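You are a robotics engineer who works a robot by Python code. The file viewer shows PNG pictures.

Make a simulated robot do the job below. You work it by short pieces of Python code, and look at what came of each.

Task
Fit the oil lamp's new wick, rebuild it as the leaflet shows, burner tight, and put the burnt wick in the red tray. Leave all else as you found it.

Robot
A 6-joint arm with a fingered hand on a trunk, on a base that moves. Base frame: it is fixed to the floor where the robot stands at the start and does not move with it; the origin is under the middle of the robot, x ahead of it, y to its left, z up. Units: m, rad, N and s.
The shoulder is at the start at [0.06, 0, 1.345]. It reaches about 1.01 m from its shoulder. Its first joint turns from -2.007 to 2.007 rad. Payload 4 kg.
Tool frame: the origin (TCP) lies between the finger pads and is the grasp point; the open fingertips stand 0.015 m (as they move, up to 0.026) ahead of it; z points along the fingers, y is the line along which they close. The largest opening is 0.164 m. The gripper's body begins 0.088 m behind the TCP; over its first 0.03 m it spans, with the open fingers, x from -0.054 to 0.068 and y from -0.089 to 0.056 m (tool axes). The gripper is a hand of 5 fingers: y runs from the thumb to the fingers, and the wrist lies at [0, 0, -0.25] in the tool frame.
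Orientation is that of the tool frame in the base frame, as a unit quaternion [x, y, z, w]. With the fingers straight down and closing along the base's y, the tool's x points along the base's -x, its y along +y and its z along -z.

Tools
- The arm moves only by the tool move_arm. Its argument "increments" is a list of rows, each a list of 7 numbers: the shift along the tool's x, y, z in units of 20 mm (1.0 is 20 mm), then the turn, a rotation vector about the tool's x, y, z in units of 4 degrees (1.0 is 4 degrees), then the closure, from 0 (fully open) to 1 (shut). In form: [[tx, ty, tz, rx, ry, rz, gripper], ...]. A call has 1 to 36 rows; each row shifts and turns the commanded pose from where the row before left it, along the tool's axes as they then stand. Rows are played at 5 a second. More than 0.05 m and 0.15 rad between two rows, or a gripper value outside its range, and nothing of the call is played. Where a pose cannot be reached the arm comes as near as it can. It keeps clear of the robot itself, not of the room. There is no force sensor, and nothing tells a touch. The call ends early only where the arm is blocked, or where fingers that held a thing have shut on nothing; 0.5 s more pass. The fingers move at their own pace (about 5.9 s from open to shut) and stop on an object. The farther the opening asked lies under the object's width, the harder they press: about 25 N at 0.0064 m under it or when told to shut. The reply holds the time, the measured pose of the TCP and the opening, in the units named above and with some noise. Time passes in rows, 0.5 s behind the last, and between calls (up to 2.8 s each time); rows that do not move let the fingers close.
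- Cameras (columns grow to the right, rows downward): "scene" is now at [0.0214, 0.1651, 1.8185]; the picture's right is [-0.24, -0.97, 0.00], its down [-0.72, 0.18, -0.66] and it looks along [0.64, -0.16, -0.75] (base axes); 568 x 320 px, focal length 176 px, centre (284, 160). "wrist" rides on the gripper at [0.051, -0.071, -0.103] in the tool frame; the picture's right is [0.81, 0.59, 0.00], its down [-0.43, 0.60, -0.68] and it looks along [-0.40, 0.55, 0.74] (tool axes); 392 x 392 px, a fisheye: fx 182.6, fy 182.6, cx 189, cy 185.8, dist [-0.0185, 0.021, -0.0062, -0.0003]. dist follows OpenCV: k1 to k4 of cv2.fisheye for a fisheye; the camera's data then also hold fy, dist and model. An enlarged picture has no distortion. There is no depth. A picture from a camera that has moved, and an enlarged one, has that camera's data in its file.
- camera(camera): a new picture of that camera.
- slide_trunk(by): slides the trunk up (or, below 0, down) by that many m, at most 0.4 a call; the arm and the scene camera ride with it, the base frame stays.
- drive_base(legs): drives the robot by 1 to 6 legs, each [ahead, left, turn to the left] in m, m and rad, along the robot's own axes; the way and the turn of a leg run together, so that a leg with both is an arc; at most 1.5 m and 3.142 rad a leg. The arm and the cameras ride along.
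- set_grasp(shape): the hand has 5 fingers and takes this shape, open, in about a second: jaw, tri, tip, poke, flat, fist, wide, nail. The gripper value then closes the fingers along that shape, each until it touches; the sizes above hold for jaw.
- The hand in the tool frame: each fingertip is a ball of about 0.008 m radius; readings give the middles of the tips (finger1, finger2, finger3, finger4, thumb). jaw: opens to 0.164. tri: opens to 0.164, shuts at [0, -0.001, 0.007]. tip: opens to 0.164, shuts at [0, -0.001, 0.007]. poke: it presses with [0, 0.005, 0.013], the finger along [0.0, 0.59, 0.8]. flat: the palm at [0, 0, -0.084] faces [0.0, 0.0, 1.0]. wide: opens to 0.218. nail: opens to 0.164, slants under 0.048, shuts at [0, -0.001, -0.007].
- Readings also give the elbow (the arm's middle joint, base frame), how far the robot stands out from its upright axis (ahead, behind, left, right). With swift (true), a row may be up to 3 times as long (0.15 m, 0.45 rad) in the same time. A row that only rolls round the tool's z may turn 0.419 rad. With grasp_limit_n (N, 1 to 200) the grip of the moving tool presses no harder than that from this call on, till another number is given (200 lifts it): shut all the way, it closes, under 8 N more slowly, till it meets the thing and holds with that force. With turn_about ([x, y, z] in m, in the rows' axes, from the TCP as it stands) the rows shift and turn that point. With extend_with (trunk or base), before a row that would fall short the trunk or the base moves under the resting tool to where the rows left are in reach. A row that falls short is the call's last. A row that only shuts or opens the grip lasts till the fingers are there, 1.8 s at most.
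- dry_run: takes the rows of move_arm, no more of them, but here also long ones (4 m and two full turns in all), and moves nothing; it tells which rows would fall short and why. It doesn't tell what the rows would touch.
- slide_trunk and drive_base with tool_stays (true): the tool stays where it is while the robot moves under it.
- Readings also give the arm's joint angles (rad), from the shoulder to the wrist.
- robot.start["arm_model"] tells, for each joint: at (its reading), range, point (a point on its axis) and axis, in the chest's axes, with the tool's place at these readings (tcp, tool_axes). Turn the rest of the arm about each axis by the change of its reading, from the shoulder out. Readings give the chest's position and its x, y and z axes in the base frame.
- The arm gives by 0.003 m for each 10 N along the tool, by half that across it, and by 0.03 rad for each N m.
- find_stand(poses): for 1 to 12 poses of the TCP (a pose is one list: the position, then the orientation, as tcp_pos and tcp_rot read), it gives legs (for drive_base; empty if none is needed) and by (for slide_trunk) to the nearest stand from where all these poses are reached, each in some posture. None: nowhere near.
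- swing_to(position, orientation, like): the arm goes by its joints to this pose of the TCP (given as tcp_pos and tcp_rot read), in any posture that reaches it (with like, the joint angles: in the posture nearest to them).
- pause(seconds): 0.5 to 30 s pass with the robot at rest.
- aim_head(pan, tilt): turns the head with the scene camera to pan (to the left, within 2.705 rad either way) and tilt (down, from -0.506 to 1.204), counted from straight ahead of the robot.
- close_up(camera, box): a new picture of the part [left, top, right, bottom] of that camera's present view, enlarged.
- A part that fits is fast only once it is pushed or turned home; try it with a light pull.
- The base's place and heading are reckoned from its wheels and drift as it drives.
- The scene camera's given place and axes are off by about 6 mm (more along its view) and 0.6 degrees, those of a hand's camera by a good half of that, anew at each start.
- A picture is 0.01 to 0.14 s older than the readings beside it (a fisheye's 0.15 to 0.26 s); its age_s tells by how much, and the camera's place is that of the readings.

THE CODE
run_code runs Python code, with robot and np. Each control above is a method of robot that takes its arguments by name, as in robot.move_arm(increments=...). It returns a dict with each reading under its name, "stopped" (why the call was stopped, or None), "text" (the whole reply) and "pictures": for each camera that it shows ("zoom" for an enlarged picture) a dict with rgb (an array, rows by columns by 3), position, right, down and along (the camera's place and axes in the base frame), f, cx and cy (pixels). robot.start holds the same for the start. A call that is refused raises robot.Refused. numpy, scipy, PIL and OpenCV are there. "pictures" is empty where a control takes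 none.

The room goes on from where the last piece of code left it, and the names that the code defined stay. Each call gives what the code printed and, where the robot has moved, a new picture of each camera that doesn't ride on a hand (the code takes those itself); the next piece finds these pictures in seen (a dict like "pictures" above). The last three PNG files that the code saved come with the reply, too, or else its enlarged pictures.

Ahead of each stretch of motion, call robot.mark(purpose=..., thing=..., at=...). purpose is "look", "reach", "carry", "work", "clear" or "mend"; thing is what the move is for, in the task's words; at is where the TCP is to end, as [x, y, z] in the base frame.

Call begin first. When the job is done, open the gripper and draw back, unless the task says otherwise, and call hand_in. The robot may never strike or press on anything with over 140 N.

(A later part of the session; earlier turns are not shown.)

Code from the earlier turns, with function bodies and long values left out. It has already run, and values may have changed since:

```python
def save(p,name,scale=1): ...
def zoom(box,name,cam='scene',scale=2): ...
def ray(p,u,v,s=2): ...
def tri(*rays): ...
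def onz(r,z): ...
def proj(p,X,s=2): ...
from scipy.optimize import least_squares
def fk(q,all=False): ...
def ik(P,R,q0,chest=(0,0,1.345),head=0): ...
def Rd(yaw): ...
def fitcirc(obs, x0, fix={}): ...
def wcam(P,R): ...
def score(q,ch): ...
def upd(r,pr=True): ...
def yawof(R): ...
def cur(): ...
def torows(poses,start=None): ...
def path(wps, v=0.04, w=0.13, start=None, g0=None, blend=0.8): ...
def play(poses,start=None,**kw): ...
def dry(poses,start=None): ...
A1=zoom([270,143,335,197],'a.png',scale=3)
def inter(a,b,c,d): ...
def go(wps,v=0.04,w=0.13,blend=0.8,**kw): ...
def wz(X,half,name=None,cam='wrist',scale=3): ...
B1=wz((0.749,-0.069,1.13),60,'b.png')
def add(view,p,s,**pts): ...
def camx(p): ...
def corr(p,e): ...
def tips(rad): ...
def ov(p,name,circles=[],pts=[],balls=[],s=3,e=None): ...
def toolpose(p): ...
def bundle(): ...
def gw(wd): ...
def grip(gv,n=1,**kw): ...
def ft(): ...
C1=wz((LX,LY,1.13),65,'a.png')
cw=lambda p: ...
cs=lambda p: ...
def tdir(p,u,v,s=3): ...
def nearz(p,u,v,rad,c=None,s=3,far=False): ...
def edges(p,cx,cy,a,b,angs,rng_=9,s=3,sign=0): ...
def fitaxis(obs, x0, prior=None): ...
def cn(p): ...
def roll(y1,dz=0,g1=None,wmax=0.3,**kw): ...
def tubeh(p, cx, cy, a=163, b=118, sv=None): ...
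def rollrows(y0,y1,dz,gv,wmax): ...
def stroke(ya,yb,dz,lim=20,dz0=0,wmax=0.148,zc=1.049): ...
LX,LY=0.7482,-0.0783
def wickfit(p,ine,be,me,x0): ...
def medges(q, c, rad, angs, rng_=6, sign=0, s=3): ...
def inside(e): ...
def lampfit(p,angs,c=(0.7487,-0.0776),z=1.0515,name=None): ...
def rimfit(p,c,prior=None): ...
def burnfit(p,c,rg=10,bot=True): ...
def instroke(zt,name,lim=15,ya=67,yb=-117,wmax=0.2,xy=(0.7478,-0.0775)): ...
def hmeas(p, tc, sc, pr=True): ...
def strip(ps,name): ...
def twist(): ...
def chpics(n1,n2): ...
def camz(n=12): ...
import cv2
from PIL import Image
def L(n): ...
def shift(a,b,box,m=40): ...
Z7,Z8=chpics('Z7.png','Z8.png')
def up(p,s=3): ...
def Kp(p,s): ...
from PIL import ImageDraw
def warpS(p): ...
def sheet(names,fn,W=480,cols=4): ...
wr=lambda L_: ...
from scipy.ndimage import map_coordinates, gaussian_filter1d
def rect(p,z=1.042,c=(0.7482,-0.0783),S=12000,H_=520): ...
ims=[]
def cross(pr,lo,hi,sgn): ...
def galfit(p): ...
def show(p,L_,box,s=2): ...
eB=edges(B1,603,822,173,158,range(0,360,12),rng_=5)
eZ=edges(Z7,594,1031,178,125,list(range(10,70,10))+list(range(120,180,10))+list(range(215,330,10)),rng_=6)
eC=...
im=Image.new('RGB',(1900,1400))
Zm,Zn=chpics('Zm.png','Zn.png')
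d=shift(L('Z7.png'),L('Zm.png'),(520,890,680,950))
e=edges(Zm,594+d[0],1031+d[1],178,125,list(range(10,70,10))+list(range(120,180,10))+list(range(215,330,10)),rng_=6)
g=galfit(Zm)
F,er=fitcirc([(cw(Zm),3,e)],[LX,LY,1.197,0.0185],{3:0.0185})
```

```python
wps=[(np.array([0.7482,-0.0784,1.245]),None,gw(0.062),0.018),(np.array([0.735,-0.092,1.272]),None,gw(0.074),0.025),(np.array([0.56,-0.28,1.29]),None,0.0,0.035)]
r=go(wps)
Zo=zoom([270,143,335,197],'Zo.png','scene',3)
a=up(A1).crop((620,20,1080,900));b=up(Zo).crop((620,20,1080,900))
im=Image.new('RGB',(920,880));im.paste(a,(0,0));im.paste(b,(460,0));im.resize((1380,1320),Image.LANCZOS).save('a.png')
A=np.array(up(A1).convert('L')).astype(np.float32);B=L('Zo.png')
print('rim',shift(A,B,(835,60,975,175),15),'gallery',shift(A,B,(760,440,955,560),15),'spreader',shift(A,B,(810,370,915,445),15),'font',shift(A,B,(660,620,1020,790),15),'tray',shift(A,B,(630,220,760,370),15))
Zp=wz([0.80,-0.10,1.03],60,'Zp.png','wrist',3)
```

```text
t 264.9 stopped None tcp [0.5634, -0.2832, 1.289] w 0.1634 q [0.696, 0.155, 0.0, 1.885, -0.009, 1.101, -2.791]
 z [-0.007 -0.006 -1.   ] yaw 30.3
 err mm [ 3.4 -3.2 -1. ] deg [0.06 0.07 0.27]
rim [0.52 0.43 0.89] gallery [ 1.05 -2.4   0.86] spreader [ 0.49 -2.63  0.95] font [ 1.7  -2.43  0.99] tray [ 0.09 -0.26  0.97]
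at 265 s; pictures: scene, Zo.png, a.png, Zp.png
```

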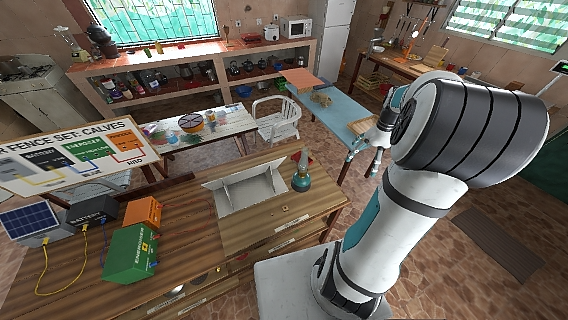

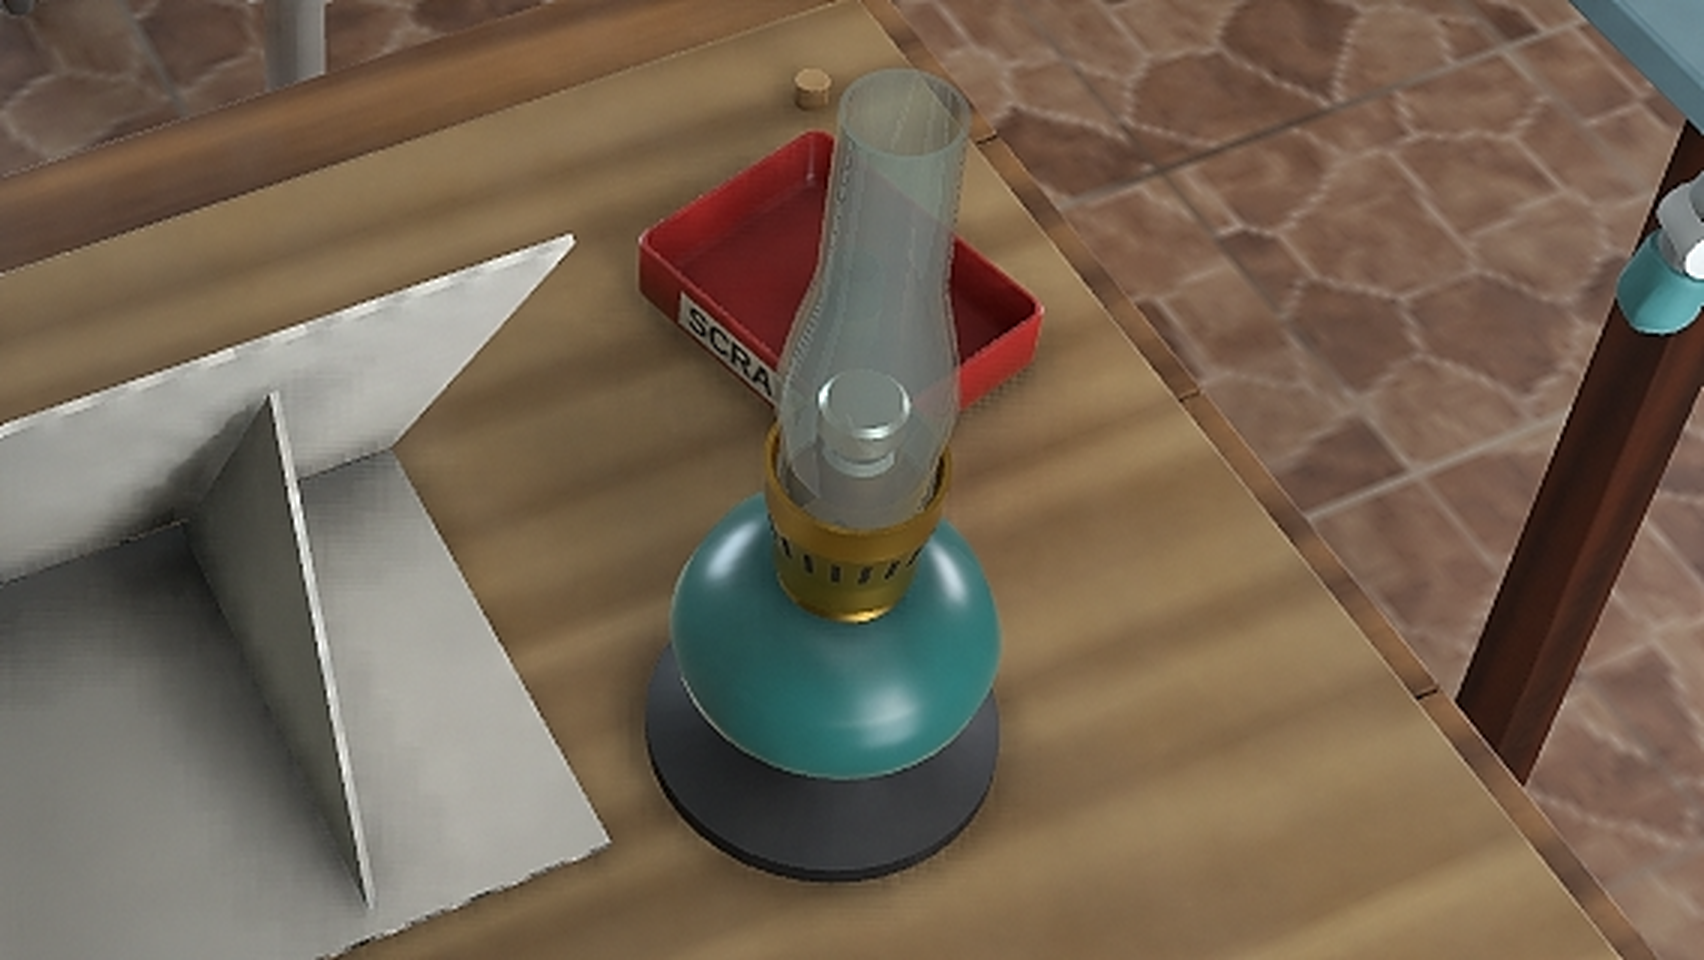

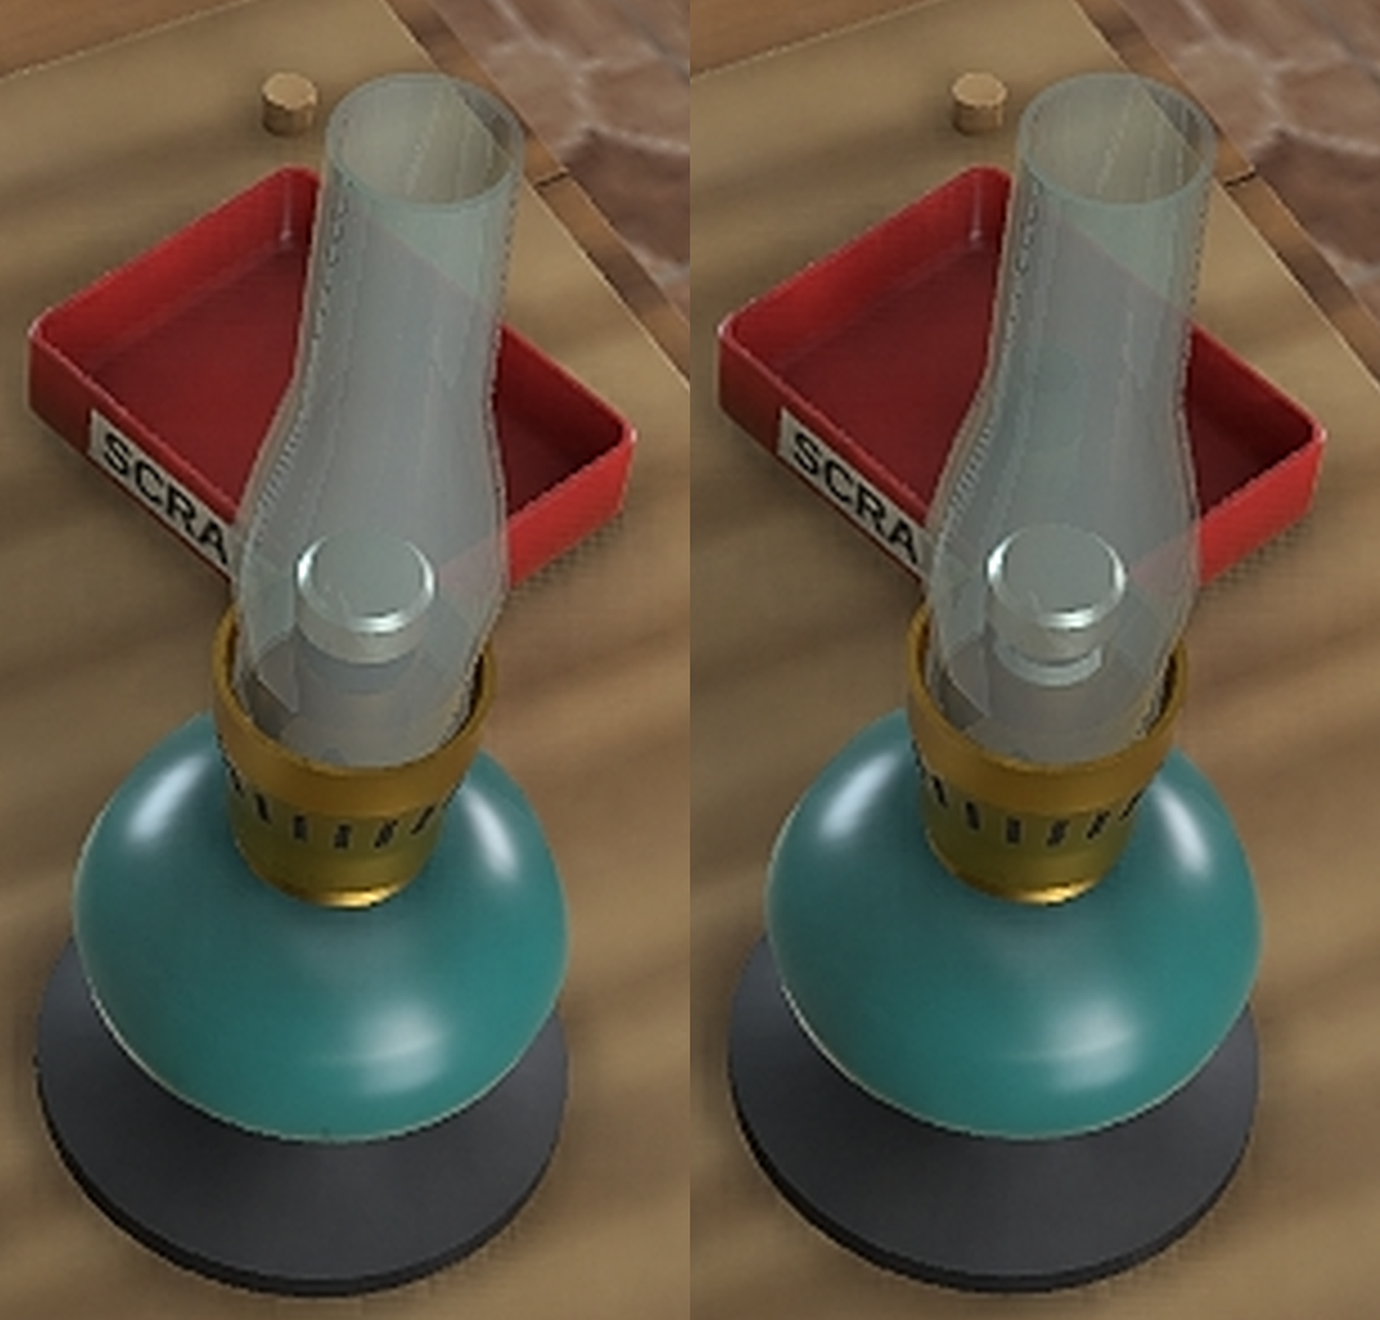

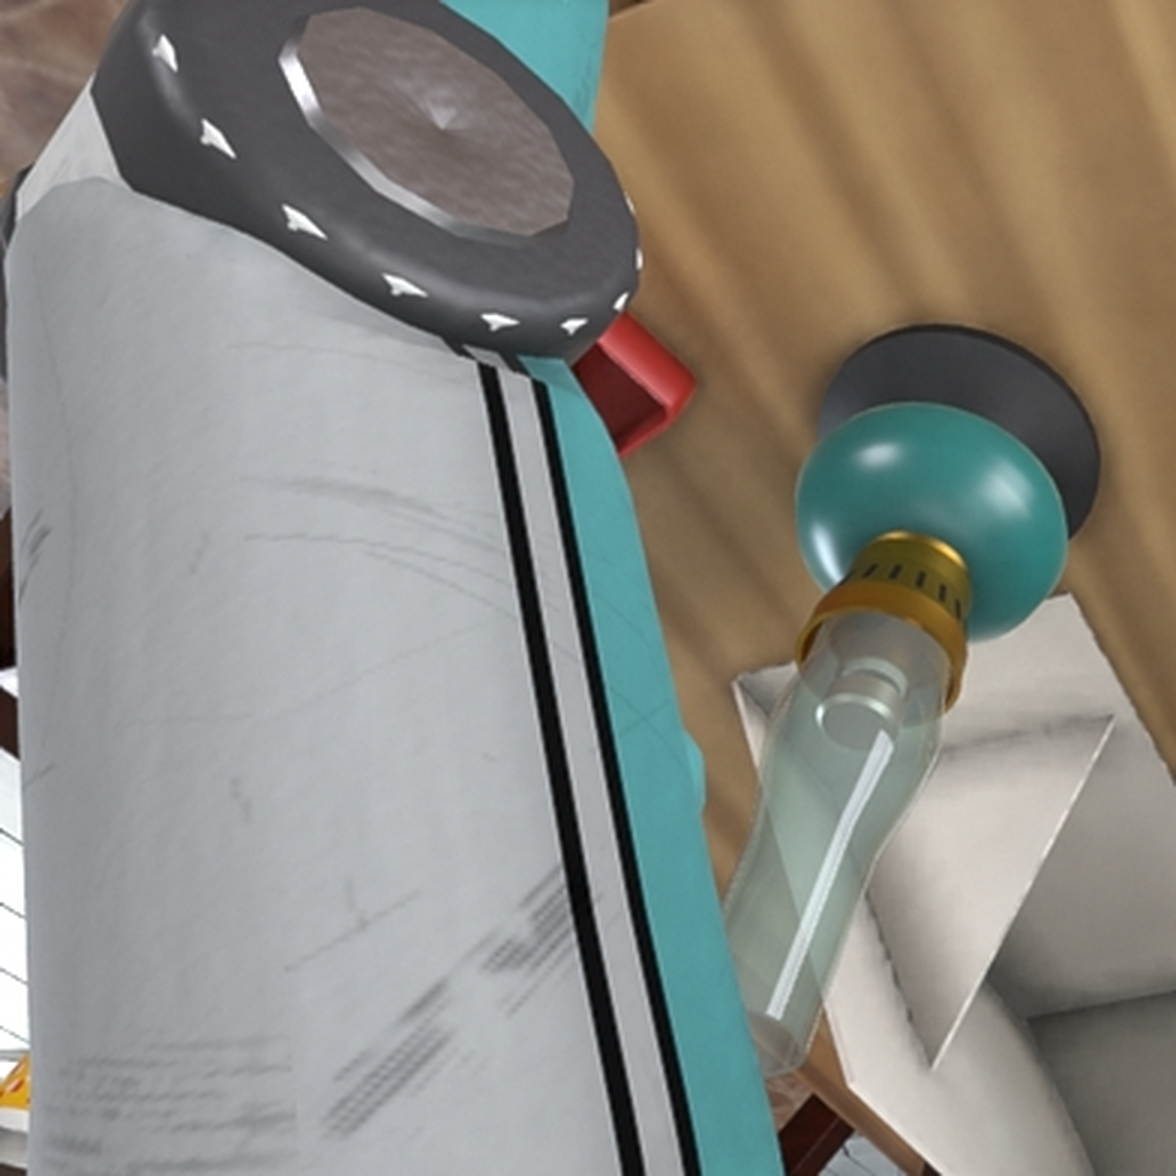

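Request:
hand_in()

```text
Handed in.
```

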